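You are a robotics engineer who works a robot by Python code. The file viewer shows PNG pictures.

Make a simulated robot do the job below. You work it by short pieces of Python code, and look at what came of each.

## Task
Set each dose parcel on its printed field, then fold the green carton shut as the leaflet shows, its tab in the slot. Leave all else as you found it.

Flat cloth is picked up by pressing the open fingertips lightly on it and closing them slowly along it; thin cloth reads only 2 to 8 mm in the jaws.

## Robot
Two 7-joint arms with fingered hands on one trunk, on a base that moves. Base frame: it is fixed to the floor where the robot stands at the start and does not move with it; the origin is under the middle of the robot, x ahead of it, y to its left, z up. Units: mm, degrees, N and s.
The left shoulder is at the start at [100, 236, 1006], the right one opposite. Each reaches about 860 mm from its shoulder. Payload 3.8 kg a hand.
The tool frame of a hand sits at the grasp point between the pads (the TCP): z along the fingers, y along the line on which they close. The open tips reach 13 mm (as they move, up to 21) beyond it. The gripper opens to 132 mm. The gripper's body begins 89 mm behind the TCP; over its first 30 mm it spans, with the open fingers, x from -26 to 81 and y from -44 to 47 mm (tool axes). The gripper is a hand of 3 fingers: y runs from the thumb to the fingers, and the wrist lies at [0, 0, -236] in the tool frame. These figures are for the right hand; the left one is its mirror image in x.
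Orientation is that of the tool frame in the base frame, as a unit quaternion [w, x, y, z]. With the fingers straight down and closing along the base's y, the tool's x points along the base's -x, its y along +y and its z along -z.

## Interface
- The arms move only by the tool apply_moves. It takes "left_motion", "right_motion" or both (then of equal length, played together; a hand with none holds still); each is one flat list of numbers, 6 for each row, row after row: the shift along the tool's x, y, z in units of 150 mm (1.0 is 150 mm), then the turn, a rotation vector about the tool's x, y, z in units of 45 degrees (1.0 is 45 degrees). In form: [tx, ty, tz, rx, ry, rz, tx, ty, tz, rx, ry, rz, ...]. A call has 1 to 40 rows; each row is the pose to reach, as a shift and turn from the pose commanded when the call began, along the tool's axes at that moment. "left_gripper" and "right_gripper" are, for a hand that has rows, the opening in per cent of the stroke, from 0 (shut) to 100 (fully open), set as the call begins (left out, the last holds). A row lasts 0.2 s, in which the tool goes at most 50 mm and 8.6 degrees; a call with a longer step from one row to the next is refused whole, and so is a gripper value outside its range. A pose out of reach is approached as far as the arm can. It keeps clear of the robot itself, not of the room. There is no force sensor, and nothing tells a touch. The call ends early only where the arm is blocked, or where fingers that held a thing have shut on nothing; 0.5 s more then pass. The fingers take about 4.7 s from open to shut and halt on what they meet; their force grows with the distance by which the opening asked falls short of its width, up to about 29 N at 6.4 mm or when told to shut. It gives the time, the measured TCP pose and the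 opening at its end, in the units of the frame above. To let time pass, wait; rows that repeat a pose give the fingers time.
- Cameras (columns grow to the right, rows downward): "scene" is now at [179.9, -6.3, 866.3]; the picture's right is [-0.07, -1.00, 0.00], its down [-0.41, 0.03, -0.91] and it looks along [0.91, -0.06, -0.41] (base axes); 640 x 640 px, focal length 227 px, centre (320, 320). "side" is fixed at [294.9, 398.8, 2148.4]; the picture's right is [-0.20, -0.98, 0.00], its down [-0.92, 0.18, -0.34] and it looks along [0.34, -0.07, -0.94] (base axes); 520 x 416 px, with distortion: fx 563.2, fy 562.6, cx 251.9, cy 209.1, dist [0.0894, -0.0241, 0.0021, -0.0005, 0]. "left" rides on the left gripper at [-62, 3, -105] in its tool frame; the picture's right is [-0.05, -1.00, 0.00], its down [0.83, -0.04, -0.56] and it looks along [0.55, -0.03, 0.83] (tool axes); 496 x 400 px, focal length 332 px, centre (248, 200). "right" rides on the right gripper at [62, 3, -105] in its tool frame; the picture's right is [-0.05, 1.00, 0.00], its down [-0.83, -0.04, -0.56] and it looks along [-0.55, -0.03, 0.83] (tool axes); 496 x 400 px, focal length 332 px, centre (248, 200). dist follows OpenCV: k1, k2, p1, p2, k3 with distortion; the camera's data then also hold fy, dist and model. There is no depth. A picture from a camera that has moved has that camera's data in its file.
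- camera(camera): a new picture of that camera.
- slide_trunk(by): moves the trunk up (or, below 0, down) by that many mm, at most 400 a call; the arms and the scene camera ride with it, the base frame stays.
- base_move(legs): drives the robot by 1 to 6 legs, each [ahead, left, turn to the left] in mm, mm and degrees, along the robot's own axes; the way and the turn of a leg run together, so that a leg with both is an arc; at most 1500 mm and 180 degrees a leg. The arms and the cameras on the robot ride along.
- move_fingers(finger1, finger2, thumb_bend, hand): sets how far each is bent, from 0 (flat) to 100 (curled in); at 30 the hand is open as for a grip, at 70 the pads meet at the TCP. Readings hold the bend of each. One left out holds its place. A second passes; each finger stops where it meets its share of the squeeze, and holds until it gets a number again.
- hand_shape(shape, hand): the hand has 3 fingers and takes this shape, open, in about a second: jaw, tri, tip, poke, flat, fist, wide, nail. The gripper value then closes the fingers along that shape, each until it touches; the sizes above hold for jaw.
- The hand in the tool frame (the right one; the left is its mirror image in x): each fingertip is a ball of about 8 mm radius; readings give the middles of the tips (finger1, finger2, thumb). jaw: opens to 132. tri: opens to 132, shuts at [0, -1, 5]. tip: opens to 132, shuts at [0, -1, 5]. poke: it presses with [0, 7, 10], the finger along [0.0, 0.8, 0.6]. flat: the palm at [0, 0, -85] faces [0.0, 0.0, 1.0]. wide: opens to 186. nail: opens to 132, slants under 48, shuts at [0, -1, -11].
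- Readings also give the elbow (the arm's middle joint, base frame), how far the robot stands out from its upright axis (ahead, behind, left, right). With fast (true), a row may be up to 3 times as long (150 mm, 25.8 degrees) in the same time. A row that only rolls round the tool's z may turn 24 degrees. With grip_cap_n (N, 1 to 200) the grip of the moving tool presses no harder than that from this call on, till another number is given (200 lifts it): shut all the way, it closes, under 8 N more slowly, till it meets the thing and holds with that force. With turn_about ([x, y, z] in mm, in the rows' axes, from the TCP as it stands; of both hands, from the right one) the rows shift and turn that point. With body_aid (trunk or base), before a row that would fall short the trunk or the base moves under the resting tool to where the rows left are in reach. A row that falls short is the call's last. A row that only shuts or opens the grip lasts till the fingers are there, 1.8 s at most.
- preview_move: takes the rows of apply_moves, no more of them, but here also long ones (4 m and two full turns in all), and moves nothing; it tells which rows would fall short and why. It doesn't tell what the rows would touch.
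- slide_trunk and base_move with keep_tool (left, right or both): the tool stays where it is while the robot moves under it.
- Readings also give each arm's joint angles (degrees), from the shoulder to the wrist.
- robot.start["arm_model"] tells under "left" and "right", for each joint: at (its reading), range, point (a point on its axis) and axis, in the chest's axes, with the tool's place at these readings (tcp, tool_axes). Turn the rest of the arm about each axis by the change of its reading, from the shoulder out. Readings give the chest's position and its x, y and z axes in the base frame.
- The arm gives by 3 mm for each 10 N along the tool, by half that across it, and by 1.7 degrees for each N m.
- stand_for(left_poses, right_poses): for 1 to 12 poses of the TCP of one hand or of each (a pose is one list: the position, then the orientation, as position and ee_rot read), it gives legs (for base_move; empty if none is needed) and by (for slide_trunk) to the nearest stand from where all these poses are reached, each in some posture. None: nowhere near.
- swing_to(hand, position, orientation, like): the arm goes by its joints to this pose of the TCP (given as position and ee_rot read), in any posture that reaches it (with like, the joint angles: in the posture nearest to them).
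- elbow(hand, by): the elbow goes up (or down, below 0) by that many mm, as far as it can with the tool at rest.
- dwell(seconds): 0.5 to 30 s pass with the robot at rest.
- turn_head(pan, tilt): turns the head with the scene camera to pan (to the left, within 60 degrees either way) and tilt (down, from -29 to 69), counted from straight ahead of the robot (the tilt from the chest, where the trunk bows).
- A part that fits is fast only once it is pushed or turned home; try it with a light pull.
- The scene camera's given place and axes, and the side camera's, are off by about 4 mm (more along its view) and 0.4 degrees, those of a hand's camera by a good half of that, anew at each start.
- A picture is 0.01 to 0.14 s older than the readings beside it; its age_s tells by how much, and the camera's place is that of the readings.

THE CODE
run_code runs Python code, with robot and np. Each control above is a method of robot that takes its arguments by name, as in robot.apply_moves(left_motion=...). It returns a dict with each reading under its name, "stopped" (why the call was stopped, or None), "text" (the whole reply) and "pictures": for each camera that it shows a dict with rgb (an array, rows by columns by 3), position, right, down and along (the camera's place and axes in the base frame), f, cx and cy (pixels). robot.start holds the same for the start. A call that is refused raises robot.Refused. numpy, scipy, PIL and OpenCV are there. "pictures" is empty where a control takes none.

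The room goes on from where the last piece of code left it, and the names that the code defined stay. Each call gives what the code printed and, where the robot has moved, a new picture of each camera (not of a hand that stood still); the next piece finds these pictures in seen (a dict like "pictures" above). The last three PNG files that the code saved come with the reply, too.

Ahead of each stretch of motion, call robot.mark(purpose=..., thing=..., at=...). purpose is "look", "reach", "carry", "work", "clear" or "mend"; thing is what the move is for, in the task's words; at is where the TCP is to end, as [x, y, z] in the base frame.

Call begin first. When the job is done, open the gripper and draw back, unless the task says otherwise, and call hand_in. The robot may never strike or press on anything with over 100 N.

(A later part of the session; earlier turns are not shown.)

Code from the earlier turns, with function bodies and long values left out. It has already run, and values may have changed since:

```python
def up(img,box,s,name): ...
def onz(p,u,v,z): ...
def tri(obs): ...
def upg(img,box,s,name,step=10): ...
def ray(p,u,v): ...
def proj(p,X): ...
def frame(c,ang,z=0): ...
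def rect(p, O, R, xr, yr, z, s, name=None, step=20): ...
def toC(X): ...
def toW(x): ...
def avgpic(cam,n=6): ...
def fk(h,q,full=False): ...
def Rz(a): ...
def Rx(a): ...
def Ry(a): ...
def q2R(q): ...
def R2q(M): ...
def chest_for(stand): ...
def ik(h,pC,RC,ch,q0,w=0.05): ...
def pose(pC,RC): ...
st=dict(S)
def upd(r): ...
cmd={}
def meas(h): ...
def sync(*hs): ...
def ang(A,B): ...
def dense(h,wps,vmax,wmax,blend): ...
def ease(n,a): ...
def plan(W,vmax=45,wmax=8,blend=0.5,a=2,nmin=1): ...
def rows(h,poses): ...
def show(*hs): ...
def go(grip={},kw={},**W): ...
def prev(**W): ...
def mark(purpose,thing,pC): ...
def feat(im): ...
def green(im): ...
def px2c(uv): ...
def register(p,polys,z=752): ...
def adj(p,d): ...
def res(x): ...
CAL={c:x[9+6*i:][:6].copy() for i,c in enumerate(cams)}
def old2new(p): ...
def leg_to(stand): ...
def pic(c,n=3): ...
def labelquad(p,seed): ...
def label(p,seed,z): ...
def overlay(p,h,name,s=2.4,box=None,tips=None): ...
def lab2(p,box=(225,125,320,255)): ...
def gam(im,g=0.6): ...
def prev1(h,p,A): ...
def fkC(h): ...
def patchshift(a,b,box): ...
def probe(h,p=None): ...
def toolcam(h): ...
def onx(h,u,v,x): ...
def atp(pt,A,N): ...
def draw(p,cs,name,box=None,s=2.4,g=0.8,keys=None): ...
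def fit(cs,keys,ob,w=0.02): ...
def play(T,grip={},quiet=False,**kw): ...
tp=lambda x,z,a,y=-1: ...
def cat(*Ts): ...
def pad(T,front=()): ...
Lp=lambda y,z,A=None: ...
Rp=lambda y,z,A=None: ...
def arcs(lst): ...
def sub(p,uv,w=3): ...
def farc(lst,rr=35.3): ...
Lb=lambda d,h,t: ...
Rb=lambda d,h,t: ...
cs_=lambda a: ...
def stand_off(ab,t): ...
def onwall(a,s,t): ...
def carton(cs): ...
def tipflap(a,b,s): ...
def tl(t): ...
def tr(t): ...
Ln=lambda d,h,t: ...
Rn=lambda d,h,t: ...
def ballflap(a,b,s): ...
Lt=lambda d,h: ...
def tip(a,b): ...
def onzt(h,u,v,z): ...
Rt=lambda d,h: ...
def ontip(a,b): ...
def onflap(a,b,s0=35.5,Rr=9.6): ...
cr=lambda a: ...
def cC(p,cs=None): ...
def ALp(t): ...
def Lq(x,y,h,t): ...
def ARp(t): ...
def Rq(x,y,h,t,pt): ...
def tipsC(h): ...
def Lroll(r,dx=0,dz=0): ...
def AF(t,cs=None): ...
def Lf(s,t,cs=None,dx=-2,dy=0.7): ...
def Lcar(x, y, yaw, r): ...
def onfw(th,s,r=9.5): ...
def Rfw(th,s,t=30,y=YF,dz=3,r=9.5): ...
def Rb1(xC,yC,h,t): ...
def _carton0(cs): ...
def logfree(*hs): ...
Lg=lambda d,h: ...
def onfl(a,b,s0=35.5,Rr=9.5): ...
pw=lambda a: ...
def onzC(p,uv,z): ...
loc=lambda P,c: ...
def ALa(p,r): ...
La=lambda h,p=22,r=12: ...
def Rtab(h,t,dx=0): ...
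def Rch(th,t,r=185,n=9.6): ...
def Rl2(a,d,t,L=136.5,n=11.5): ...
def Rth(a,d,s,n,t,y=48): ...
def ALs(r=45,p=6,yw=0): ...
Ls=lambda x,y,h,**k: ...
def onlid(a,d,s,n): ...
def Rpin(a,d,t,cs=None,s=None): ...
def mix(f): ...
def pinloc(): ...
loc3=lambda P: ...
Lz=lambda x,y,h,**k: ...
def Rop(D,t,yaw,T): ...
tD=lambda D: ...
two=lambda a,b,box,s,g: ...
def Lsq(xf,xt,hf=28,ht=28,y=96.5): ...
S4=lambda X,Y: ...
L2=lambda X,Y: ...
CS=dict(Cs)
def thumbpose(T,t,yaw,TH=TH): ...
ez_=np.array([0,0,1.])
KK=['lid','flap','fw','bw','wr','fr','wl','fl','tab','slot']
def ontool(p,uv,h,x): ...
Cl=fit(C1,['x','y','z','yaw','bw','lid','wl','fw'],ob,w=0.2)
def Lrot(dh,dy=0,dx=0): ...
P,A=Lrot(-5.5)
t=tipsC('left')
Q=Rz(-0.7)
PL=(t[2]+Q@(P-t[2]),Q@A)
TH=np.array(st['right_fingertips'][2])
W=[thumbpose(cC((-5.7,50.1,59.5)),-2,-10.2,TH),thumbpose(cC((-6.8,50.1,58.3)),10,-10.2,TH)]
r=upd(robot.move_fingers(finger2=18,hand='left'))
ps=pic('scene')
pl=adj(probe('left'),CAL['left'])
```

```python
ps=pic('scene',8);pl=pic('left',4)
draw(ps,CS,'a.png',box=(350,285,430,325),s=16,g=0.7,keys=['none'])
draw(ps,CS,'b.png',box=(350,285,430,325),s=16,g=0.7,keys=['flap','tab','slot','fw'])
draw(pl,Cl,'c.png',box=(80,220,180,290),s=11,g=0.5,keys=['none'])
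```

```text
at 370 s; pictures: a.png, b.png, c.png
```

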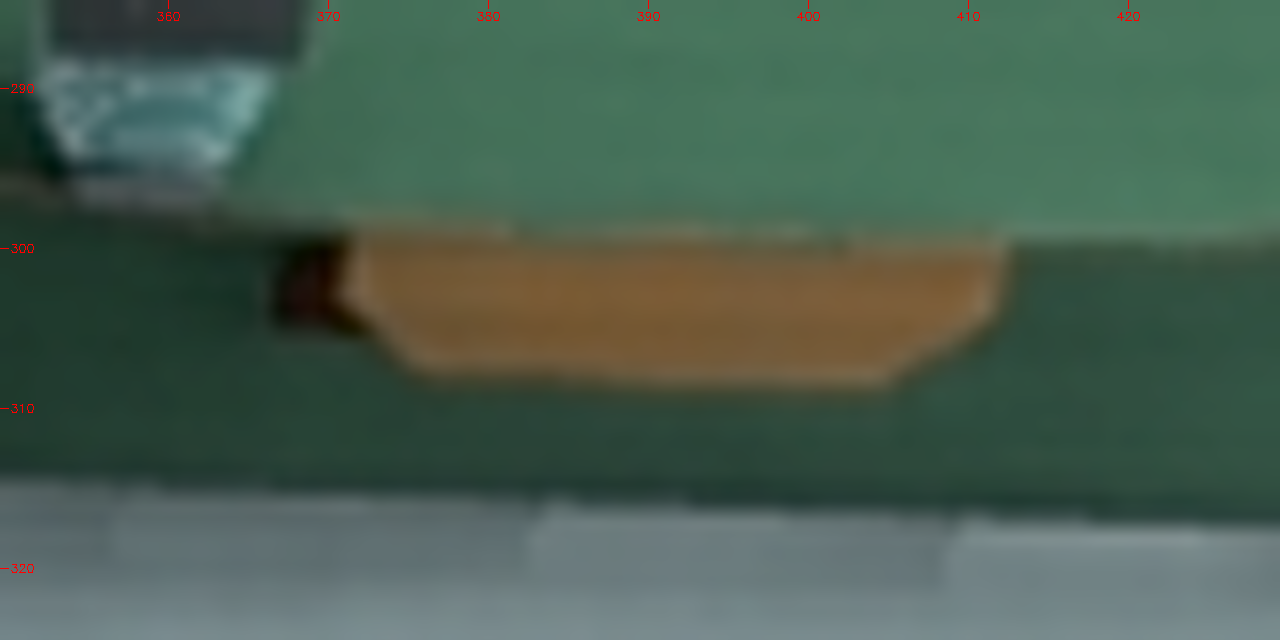

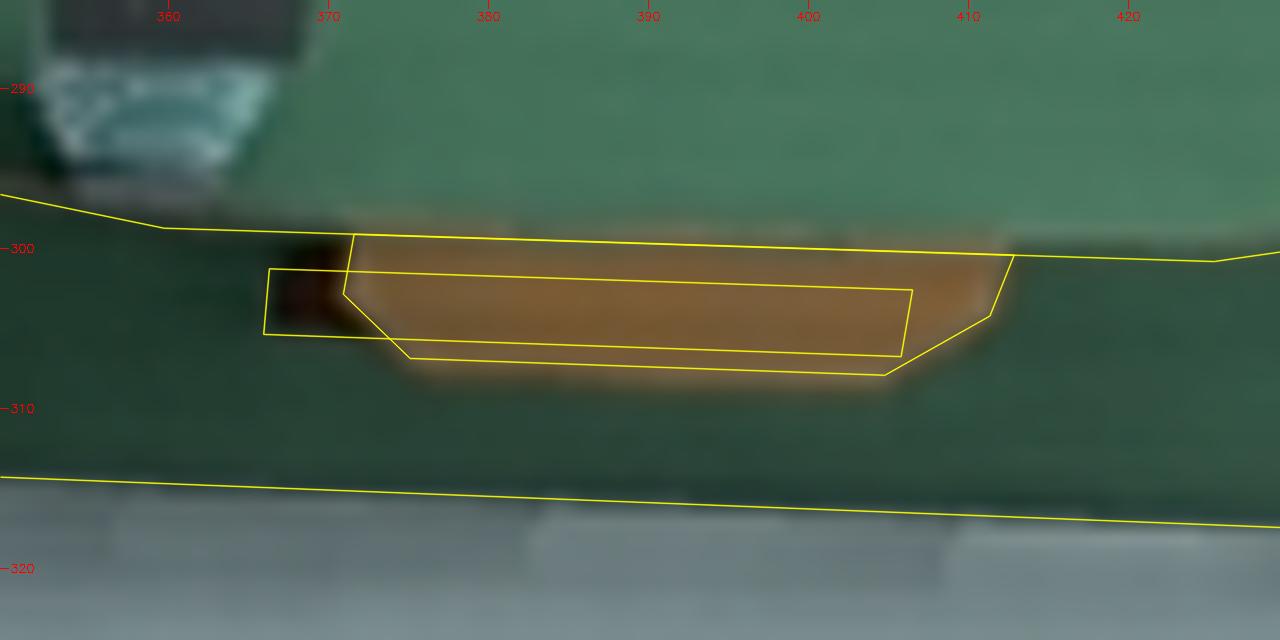

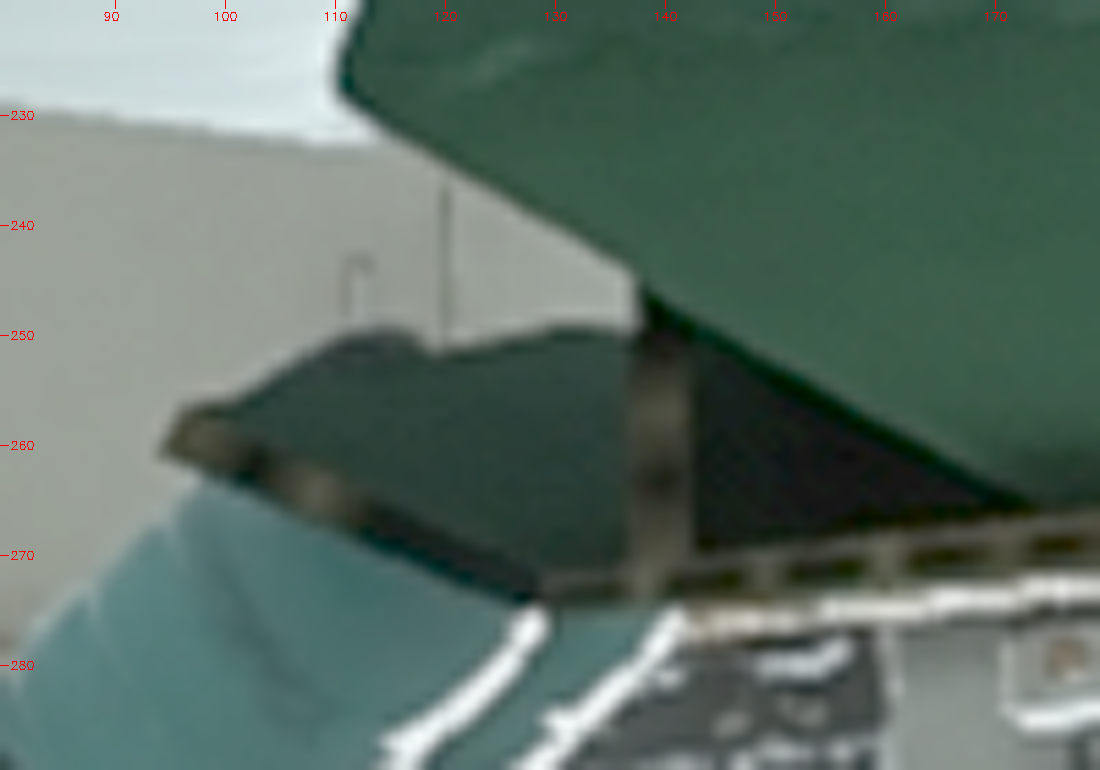

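```python
PR=thumbpose(cC((-8.0,50.1,58.0)),21,-10.2,TH)
mark('work','green carton lid flap and tab',PR[0])
r=upd(robot.move_fingers(finger1=61,finger2=61,hand='right'));print(r.get('stopped'),st['right_fingertips'])
play(plan({'right':[PR]},vmax=3,wmax=3))
ps=pic('scene');ps=pic('scene',6);pl=pic('left');pr=adj(probe('right'),CAL['right'])
print([loc3(t) for t in tipsC('right')])
CS.update(flap=68,fw=89.5)
draw(ps,CS,'a.png',box=(330,270,450,330),s=10,g=0.7,keys=['none'])
draw(ps,CS,'b.png',box=(330,270,450,330),s=10,g=0.7,keys=['flap','tab','slot'])
draw(pl,Cl,'c.png',s=2.2,g=0.5,keys=['none'])
```

```text
None [[12.4, 26.3, 5.6], [-11.5, 24.3, 4.6], [-0.2, -45.0, 3.9]]
right pos [-69.7  48.4 804.4] err [-3.2  0.5  2.1] ang 0.3 gap 54.4 q [116.1, 50.9, -73.0, 128.6, 73.1, -97.7, -67.2]
  cmd [-66.5  47.9 802.3] read [-3.2  0.5  2.1] fk [-1.6  0.8 -1.6] cam [-3.  -0.3  1. ] tips [[12.6, 24.0, 6.8], [-11.7, 24.7, 5.0], [0.4, -43.9, 4.2]] [60.0, 60.0, 49.0]
[array([-70.2,  36.5,  31. ]), array([-71.5,  60.8,  32.5]), array([-7.7, 48.7, 57.8])]
at 373 s; pictures: scene, right, side, a.png, b.png, c.png
```

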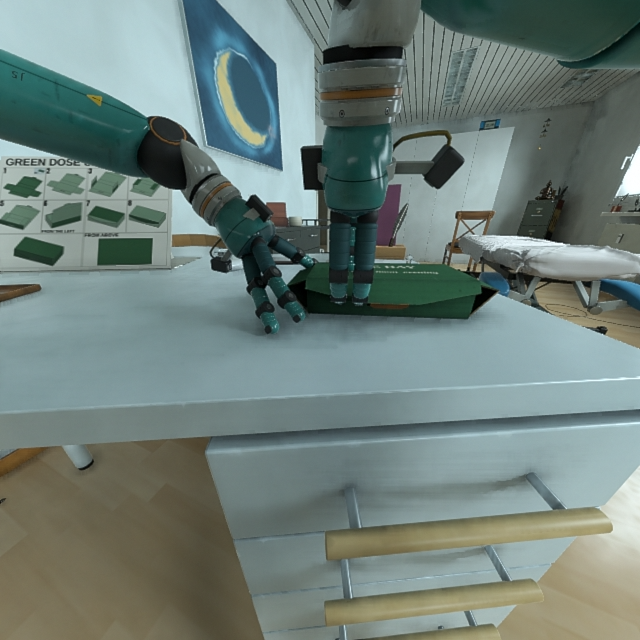

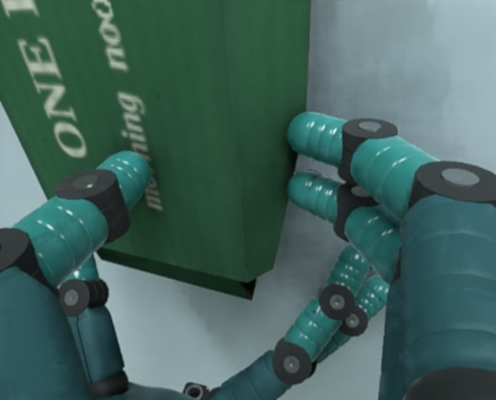

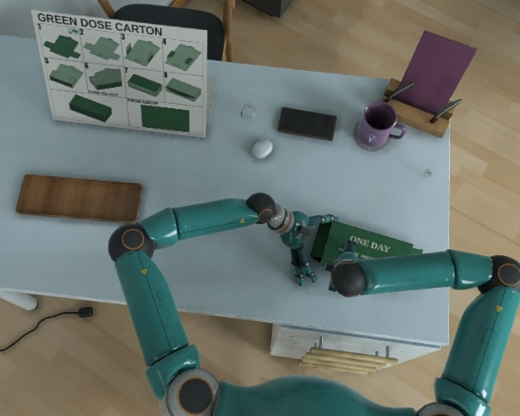

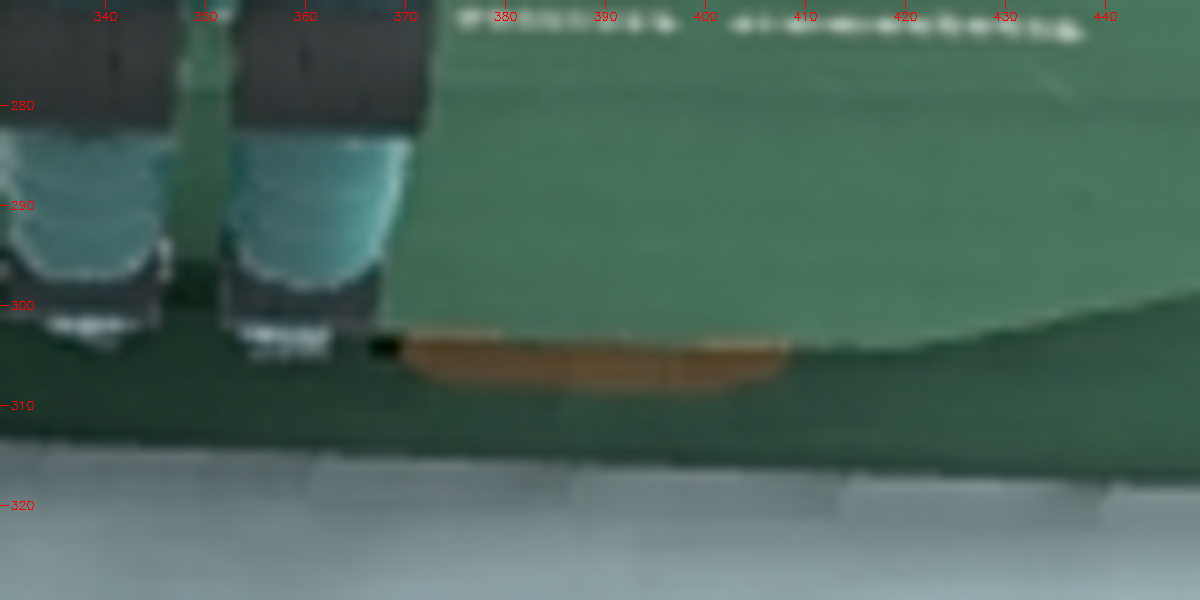

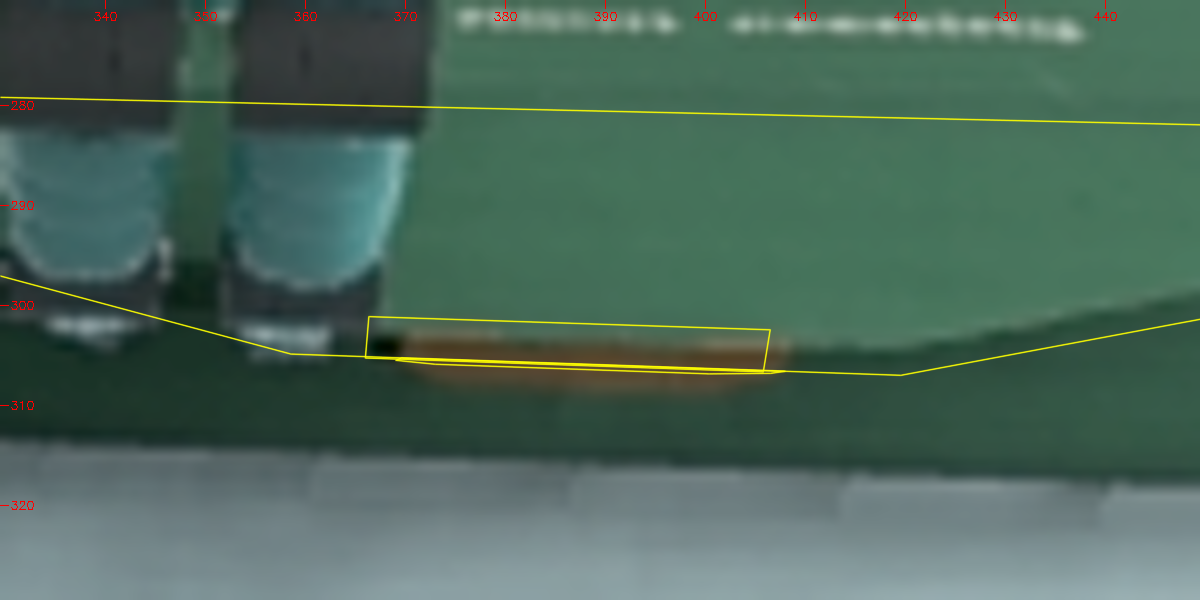

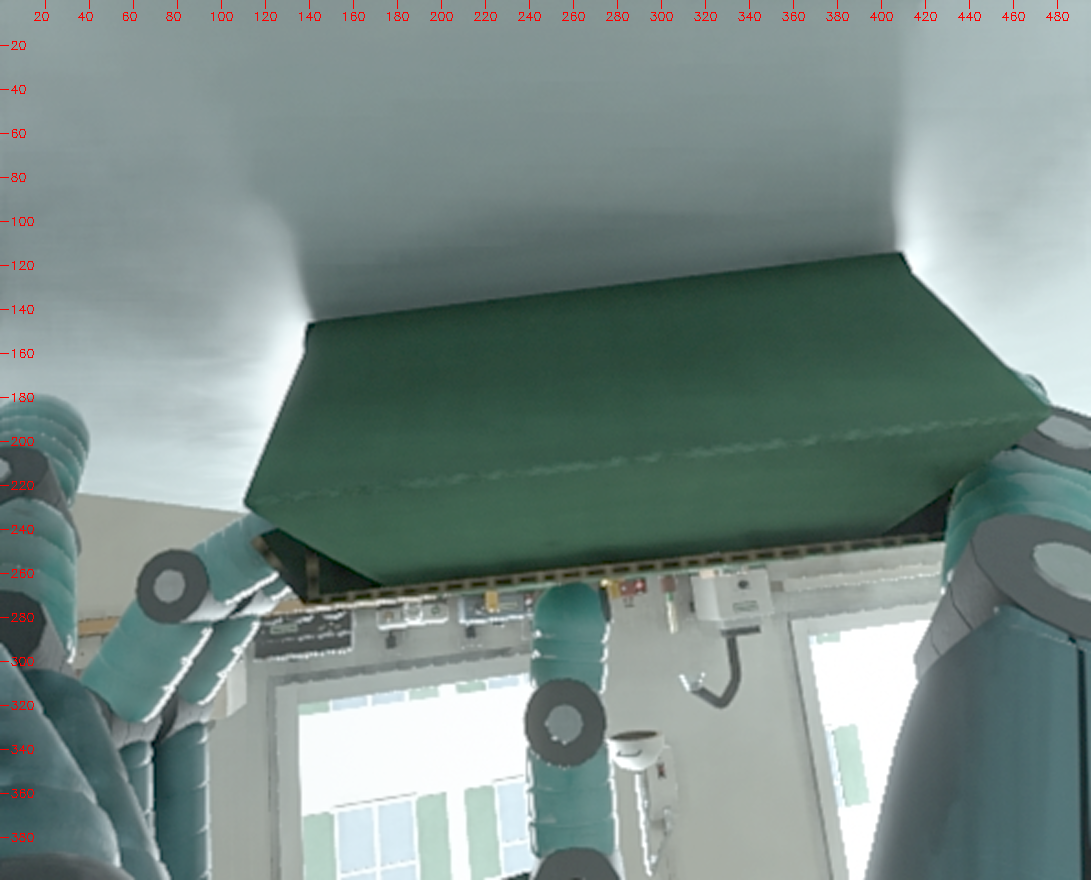

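```python
P0,A0=cmd['right']
mark('work','green carton tab',P0+2.3*ez_)
play({'right':[(P0+1.3*ez_,A0),(P0+2.3*ez_,A0)]})
r=upd(robot.move_fingers(finger1=65.5,finger2=65.5,hand='right'));print(r.get('stopped'),st['right_fingertips'])
def look3(keys=('flap','tab','slot')):
    global ps,pl,pr
    ps=pic('scene');ps=pic('scene',6);pl=pic('left');pr=adj(probe('right'),CAL['right'])
    print([loc3(t) for t in tipsC('right')])
    draw(ps,CS,'a.png',box=(330,270,450,330),s=10,g=0.7,keys=['none'])
    draw(ps,CS,'b.png',box=(280,240,520,340),s=5,g=0.7,keys=list(keys))
    draw(pl,Cl,'c.png',box=(80,220,180,290),s=11,g=0.5,keys=['none'])
look3()
```

```text
right pos [-68.9  46.5 805.7] err [-2.4 -1.4  1.1] ang 0.2 gap 54.8 q [116.2, 50.9, -72.9, 128.4, 73.4, -97.7, -67.5]
None [[12.4, 18.0, 5.0], [-12.4, 17.0, 5.2], [0.0, -45.5, 3.5]]
  cmd [-66.5  47.9 804.6] read [-2.5 -1.5  1. ] fk [-1.2  0.1 -3.6] cam [-2.2 -0.7 -0.2] tips [[12.4, 18.0, 5.0], [-12.4, 17.0, 5.2], [0.0, -45.5, 3.5]] [64.0, 65.0, 48.0]
[array([-65.2,  36.7,  37.2]), array([-64.2,  61.5,  37.3]), array([-6.5, 49.1, 61.3])]
at 375 s; pictures: scene, right, side, a.png, b.png, c.png
```

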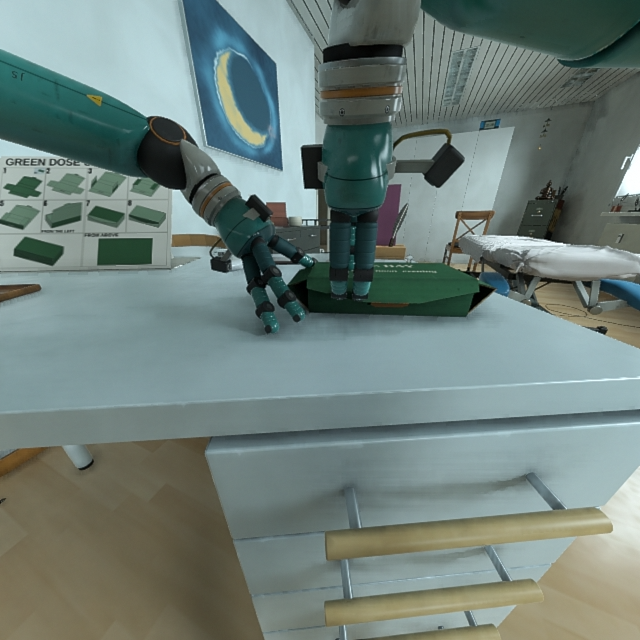

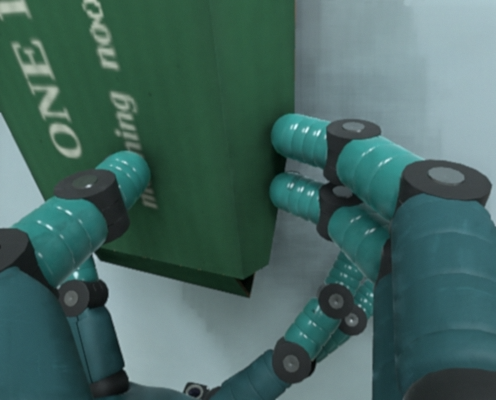

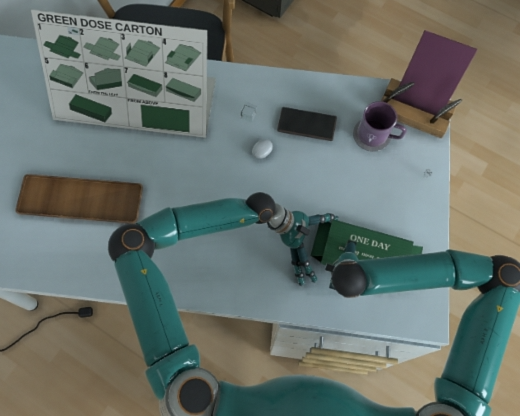

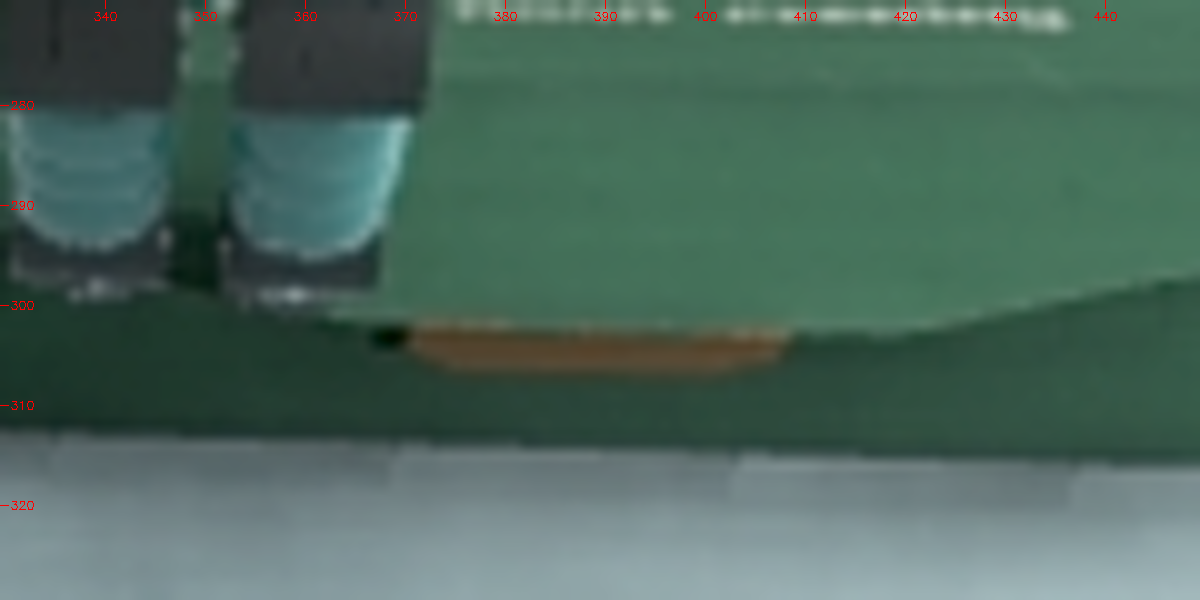

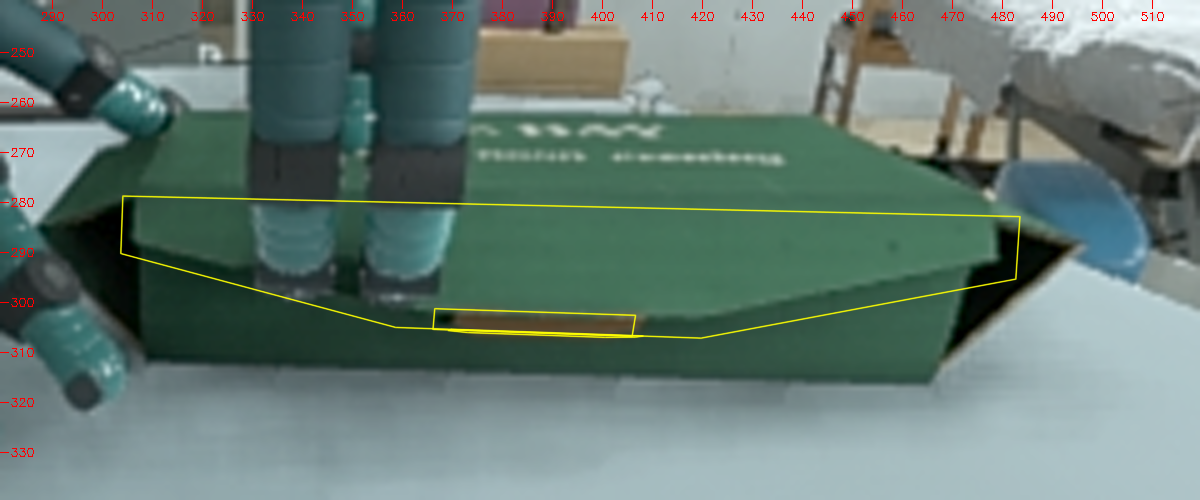

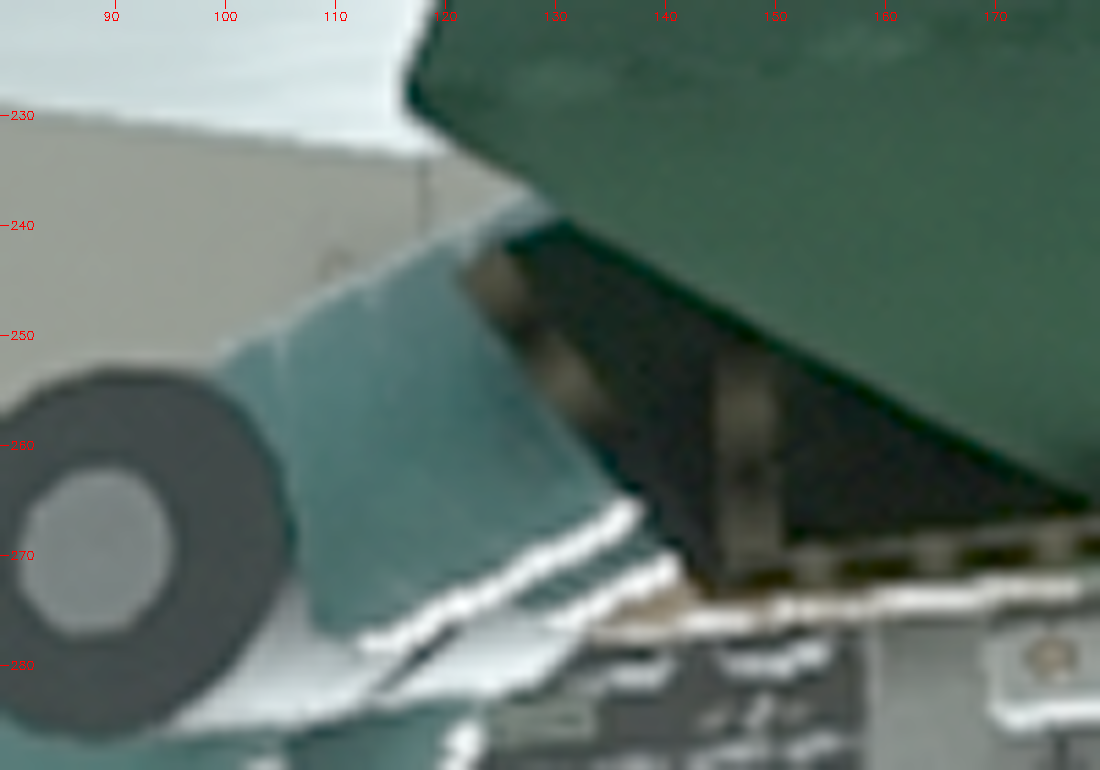

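```python
S5=lambda X,Y:(280+X/5-0.5,240+Y/5-0.5)
obs=[(ps,'fw',0,S5(931,383)),(ps,'fw',3,S5(146,361)),(ps,'lid',0,S5(812,116)),(ps,'lid',3,S5(181,113)),(ps,'flap',1,S5(996,260)),(ps,'flap',4,S5(134,241)),(ps,'wr',1,S5(1084,245)),(ps,'wl',1,S5(40,226)),(ps,'tab',0,(408,303)),(ps,'tab',5,(370,302))]
C1=dict(CS);C1.update(flap=58.5,bw=93,lid=86.8,fw=90);Cs=fit(C1,['x','y','yaw','z','wr','wl'],obs,w=0.1)
mark('reach','green carton lid',cmd['right'][0])
r=upd(robot.move_fingers(thumb_bend=12,hand='right'));print(r.get('stopped'),st['right_fingertips'])
ps=pic('scene');ps=pic('scene',4);pl=pic('left');pr=adj(probe('right'),CAL['right'])
draw(ps,Cs,'a.png',box=(280,240,520,340),s=5,g=0.7,keys=KK)
draw(pl,Cl,'b.png',s=2.2,g=0.5,keys=['none'])
draw(pr,Cs,'c.png',s=2.2,keys=['lid','flap'])
```

```text
{'x': -16.2, 'y': -11.3, 'yaw': -8.8, 'flap': 58.5, 'tab': 89, 'wr': 53.2, 'fr': 114, 'wl': 53.0, 'fl': 110, 'roll': 0, 'fw': 90, 'bw': 93, 'lid': 86.8, 'z': 756.2} rms 0.40
None [[12.0, 15.3, 4.7], [-12.4, 17.0, 5.2], [-0.7, -61.0, 4.0]]
  cmd [-66.5  47.9 804.6] read [-2.6 -1.6  0.9] fk [-1.1 -0.3 -3.6] cam [-2.3 -0.8 -0.3] tips [[12.0, 15.3, 4.7], [-12.4, 17.0, 5.2], [-0.7, -61.0, 4.0]] [65.0, 65.0, 42.0]
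at 376 s; pictures: scene, right, side, a.png, b.png, c.png
```

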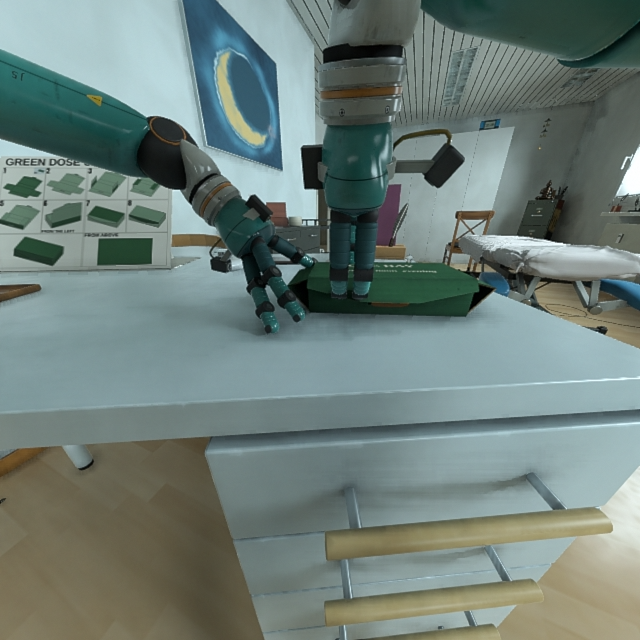

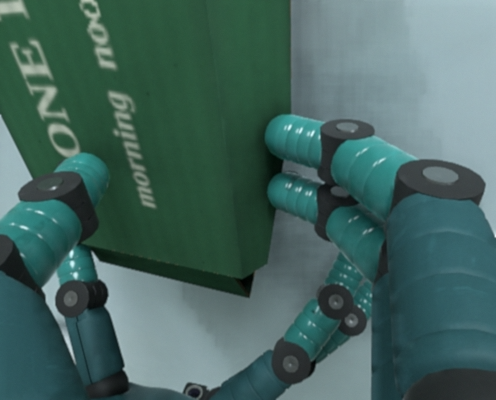

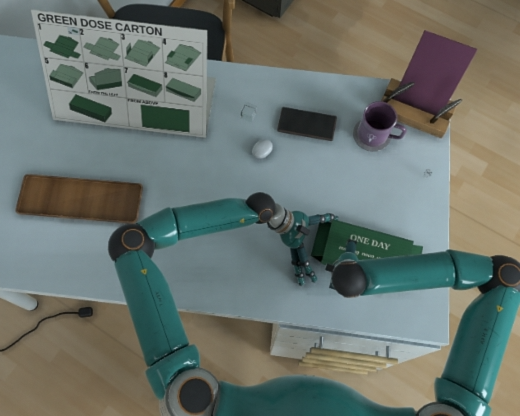

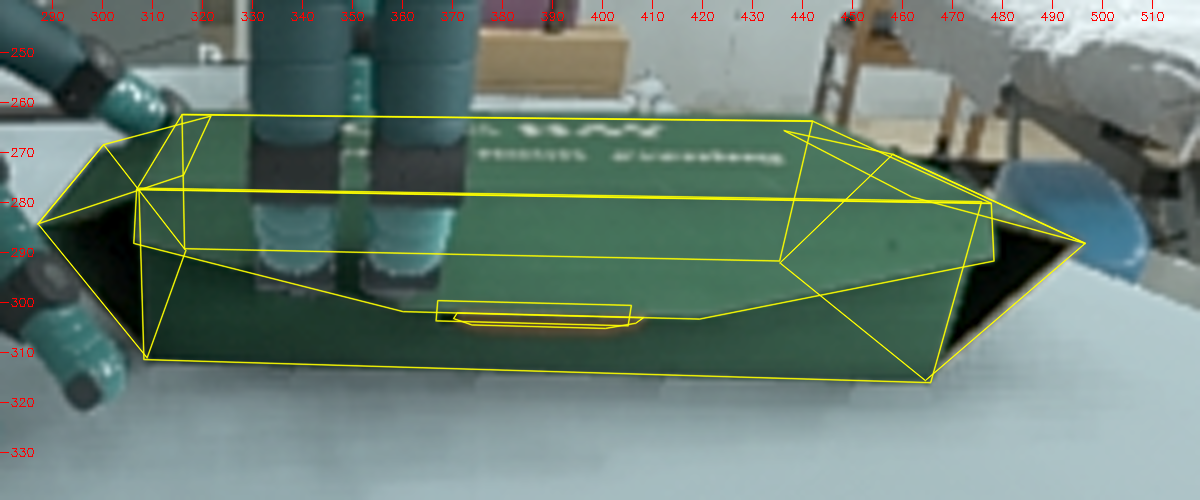

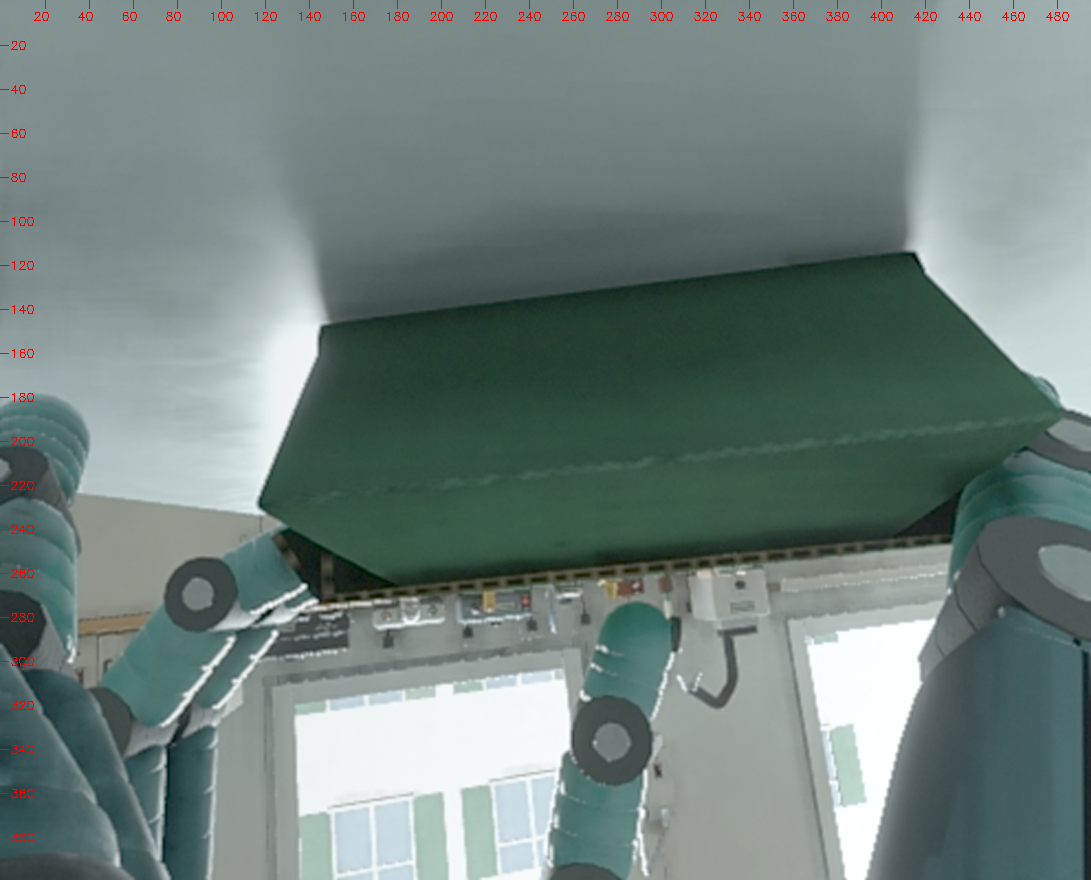

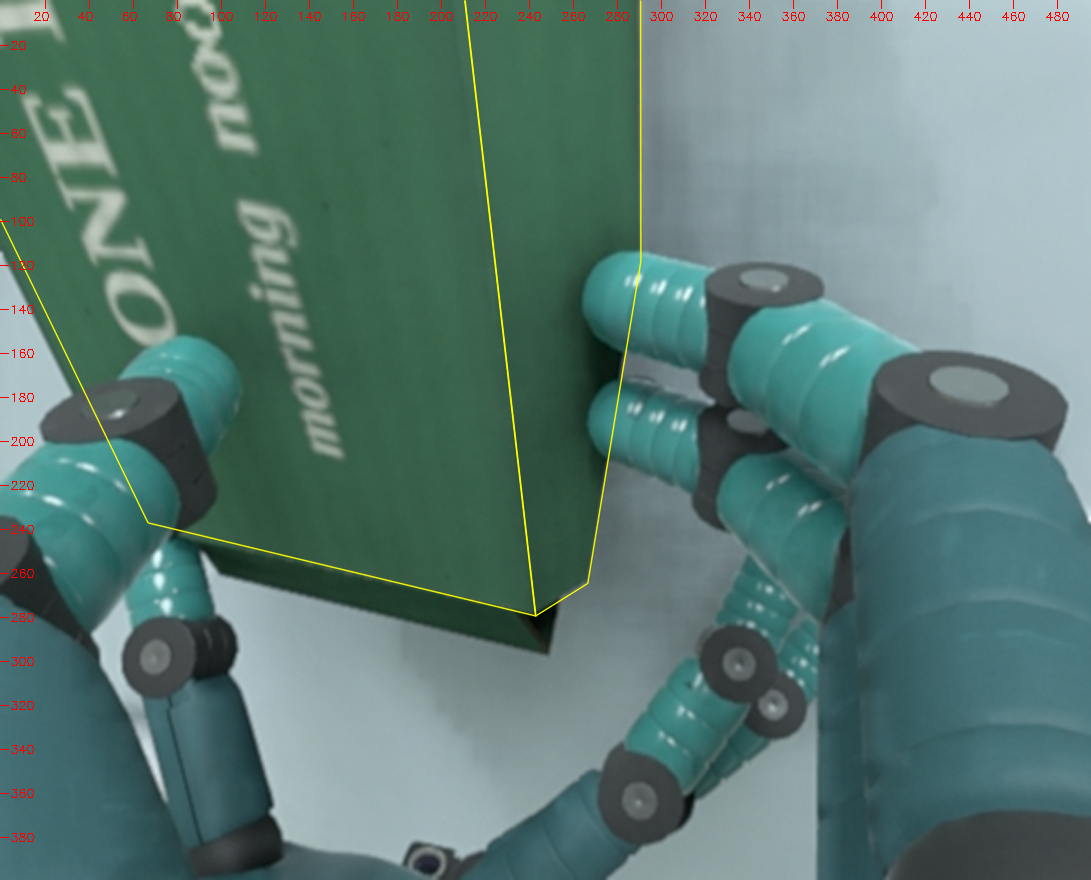

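```python
CS.update(x=-20.3,y=-10,yaw=-8.6,bw=93,lid=86.8,flap=58.5,fw=90,wl=52,wr=55)
ex_=Rz(CS['yaw'])@np.array([1.,0,0]);ey_=Rz(CS['yaw'])@np.array([0,1.,0])
FT=np.array(st['right_fingertips'][0]);F0=tipsC('right')[0];print([loc3(t) for t in tipsC('right')])
fs=[0.02,0.06,0.12,0.2,0.3,0.4,0.5,0.6,0.7,0.8,0.89,0.96,1.0]
TR=[thumbpose(F0+f*(-2*ex_-3.3*ez_),21-10*f,-10.2+1.2*f,FT) for f in fs]
mark('reach','green carton lid',TR[-1][0])
play({'right':TR},grip_cap_n=29)
ps=pic('scene');ps=pic('scene',4);pl=pic('left');pr=adj(probe('right'),CAL['right'])
print([loc3(t) for t in tipsC('right')])
draw(ps,CS,'a.png',box=(280,240,520,340),s=5,g=0.7,keys=KK)
draw(pl,Cl,'b.png',s=2.2,g=0.5,keys=['none'])
```

```text
[array([-67.3,  38.7,  38.4]), array([-68. ,  63.1,  37.3]), array([ 4. , 49.4, 66.4])]
right pos [-70.3  47.9 799.2] err [-3.2 -0.4  0.3] ang 0.3 gap 93.5 q [114.1, 52.4, -70.1, 122.4, 81.7, -94.6, -75.5]
  cmd [-67.2  48.3 798.9] read [-3.2 -0.4  0.3] fk [-1.1  0.3 -3.2] cam [-2.6 -0.1 -0.1] tips [[11.9, 12.6, 4.5], [-12.8, 15.0, 5.3], [0.5, -93.7, -7.7]] [67.0, 65.0, 30.0]
[array([-66.7,  38.8,  35.8]), array([-68.7,  63.5,  34.6]), array([35.4, 49.5, 68.1])]
at 379 s; pictures: scene, right, side, a.png, b.png
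```

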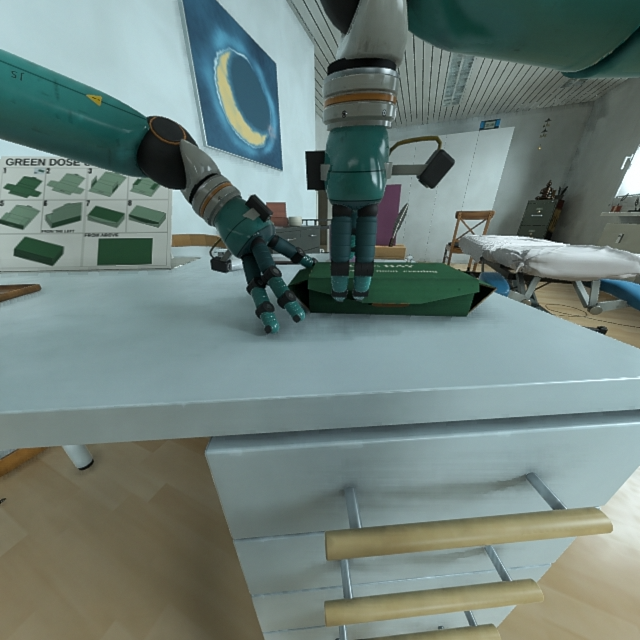

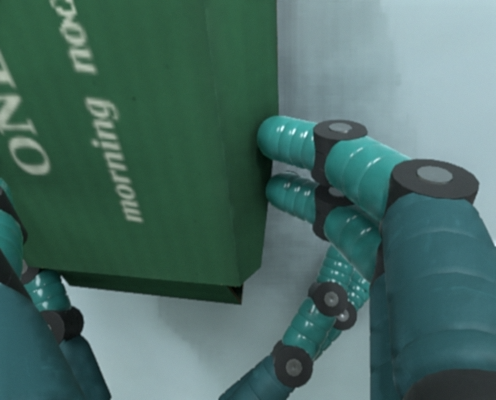

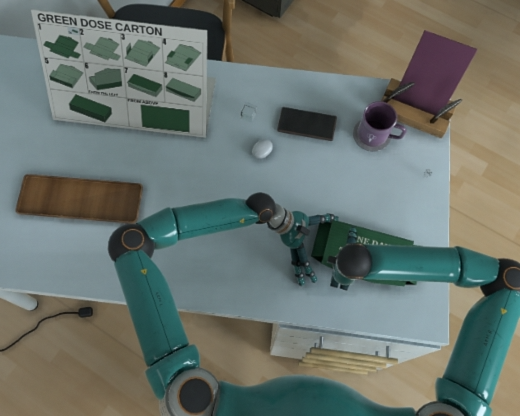

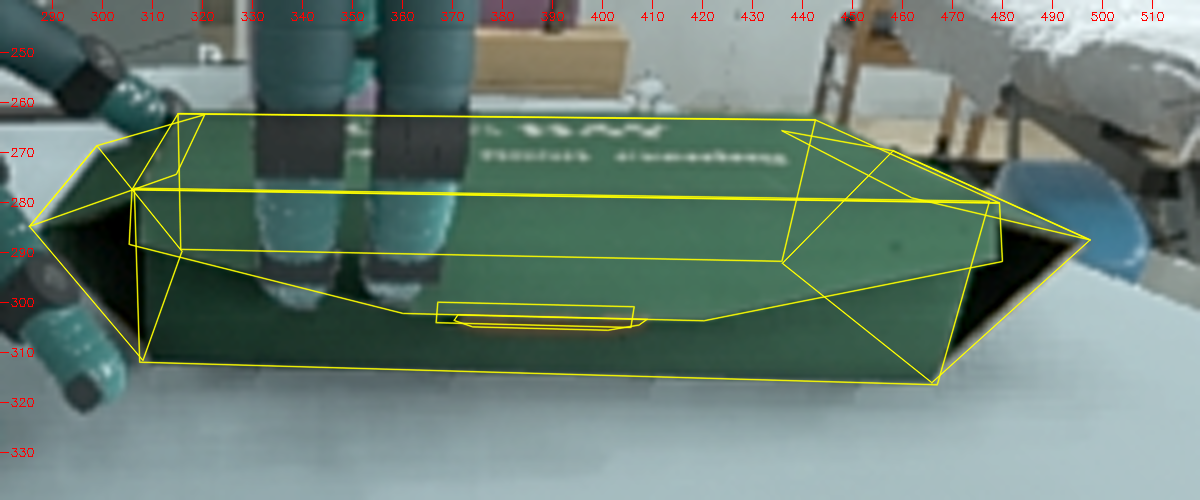

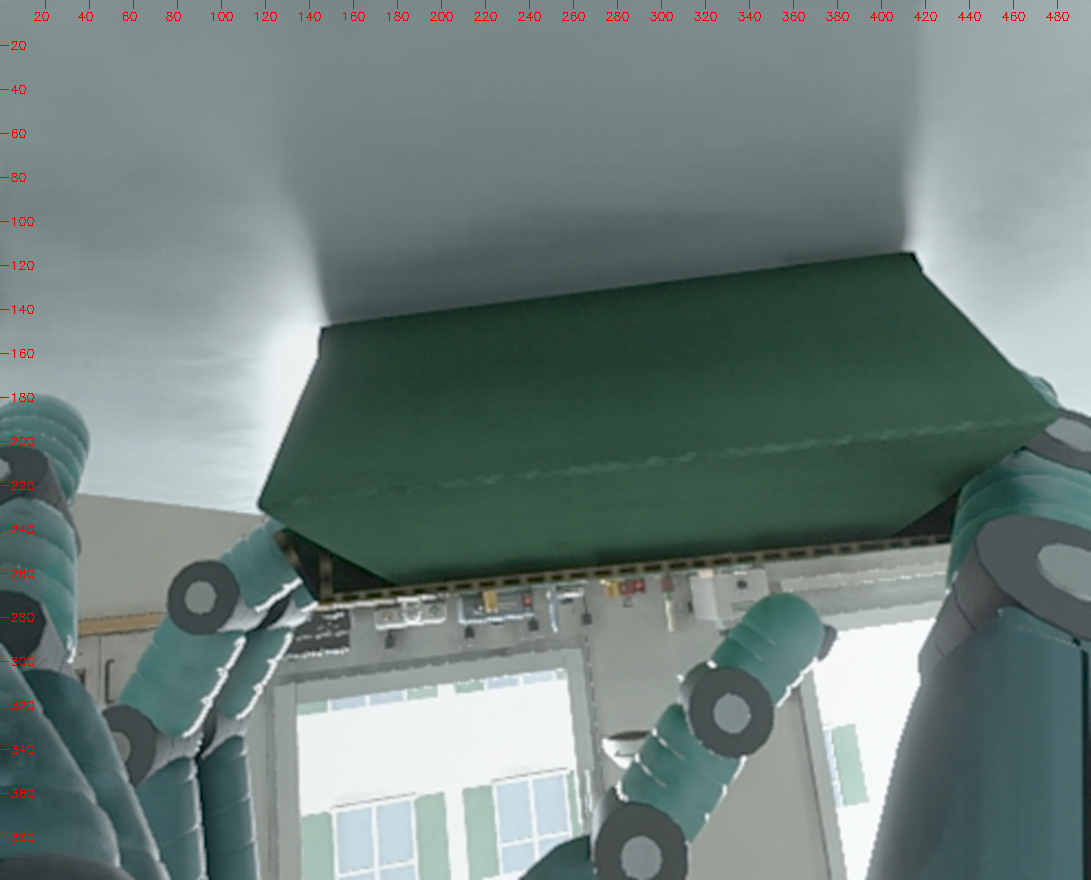

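```python
FT=np.array(st['right_fingertips'][0]);F0=tipsC('right')[0]
PR=thumbpose(F0-5.4*ez_,4.8,-8.8,FT)
print([loc3(PR[0]+PR[1]@np.array(t)) for t in st['right_fingertips']])
mark('work','green carton lid flap and tab',PR[0])
play(plan({'right':[PR]},vmax=2.5,wmax=1.6))
def look4():
    global ps,pl,pr
    ps=pic('scene');ps=pic('scene',6);pl=pic('left');pr=adj(probe('right'),CAL['right'])
    print([loc3(t) for t in tipsC('right')])
    draw(ps,CS,'a.png',box=(330,270,450,330),s=10,g=0.7,keys=['none'])
    draw(pl,Cl,'b.png',s=2.2,g=0.5,keys=['none'])
    draw(pl,Cl,'c.png',box=(80,220,180,290),s=11,g=0.45,keys=['none'])
look4()
```

```text
[array([-66.7,  38.8,  30.4]), array([-68.9,  63.5,  29.4]), array([38.3, 49.8, 51.5])]
right pos [-69.   48.6 797.5] err [-2.5  0.4  5.2] ang 1.4 gap 95.9 q [112.9, 52.6, -69.0, 118.6, 85.8, -93.8, -79.8]
  cmd [-66.6  48.2 792.3] read [-2.5  0.4  5.2] fk [-0.6  0.  -0.2] cam [-5.1  0.   2.9] tips [[11.9, 12.6, 4.5], [-12.8, 15.0, 5.3], [1.0, -96.6, -7.9]] [67.0, 65.0, 25.0]
[array([-66.7,  38.8,  30.4]), array([-68.9,  63.5,  29.4]), array([41.2, 49.3, 51.9])]
at 381 s; pictures: scene, right, side, a.png, b.png, c.png
```

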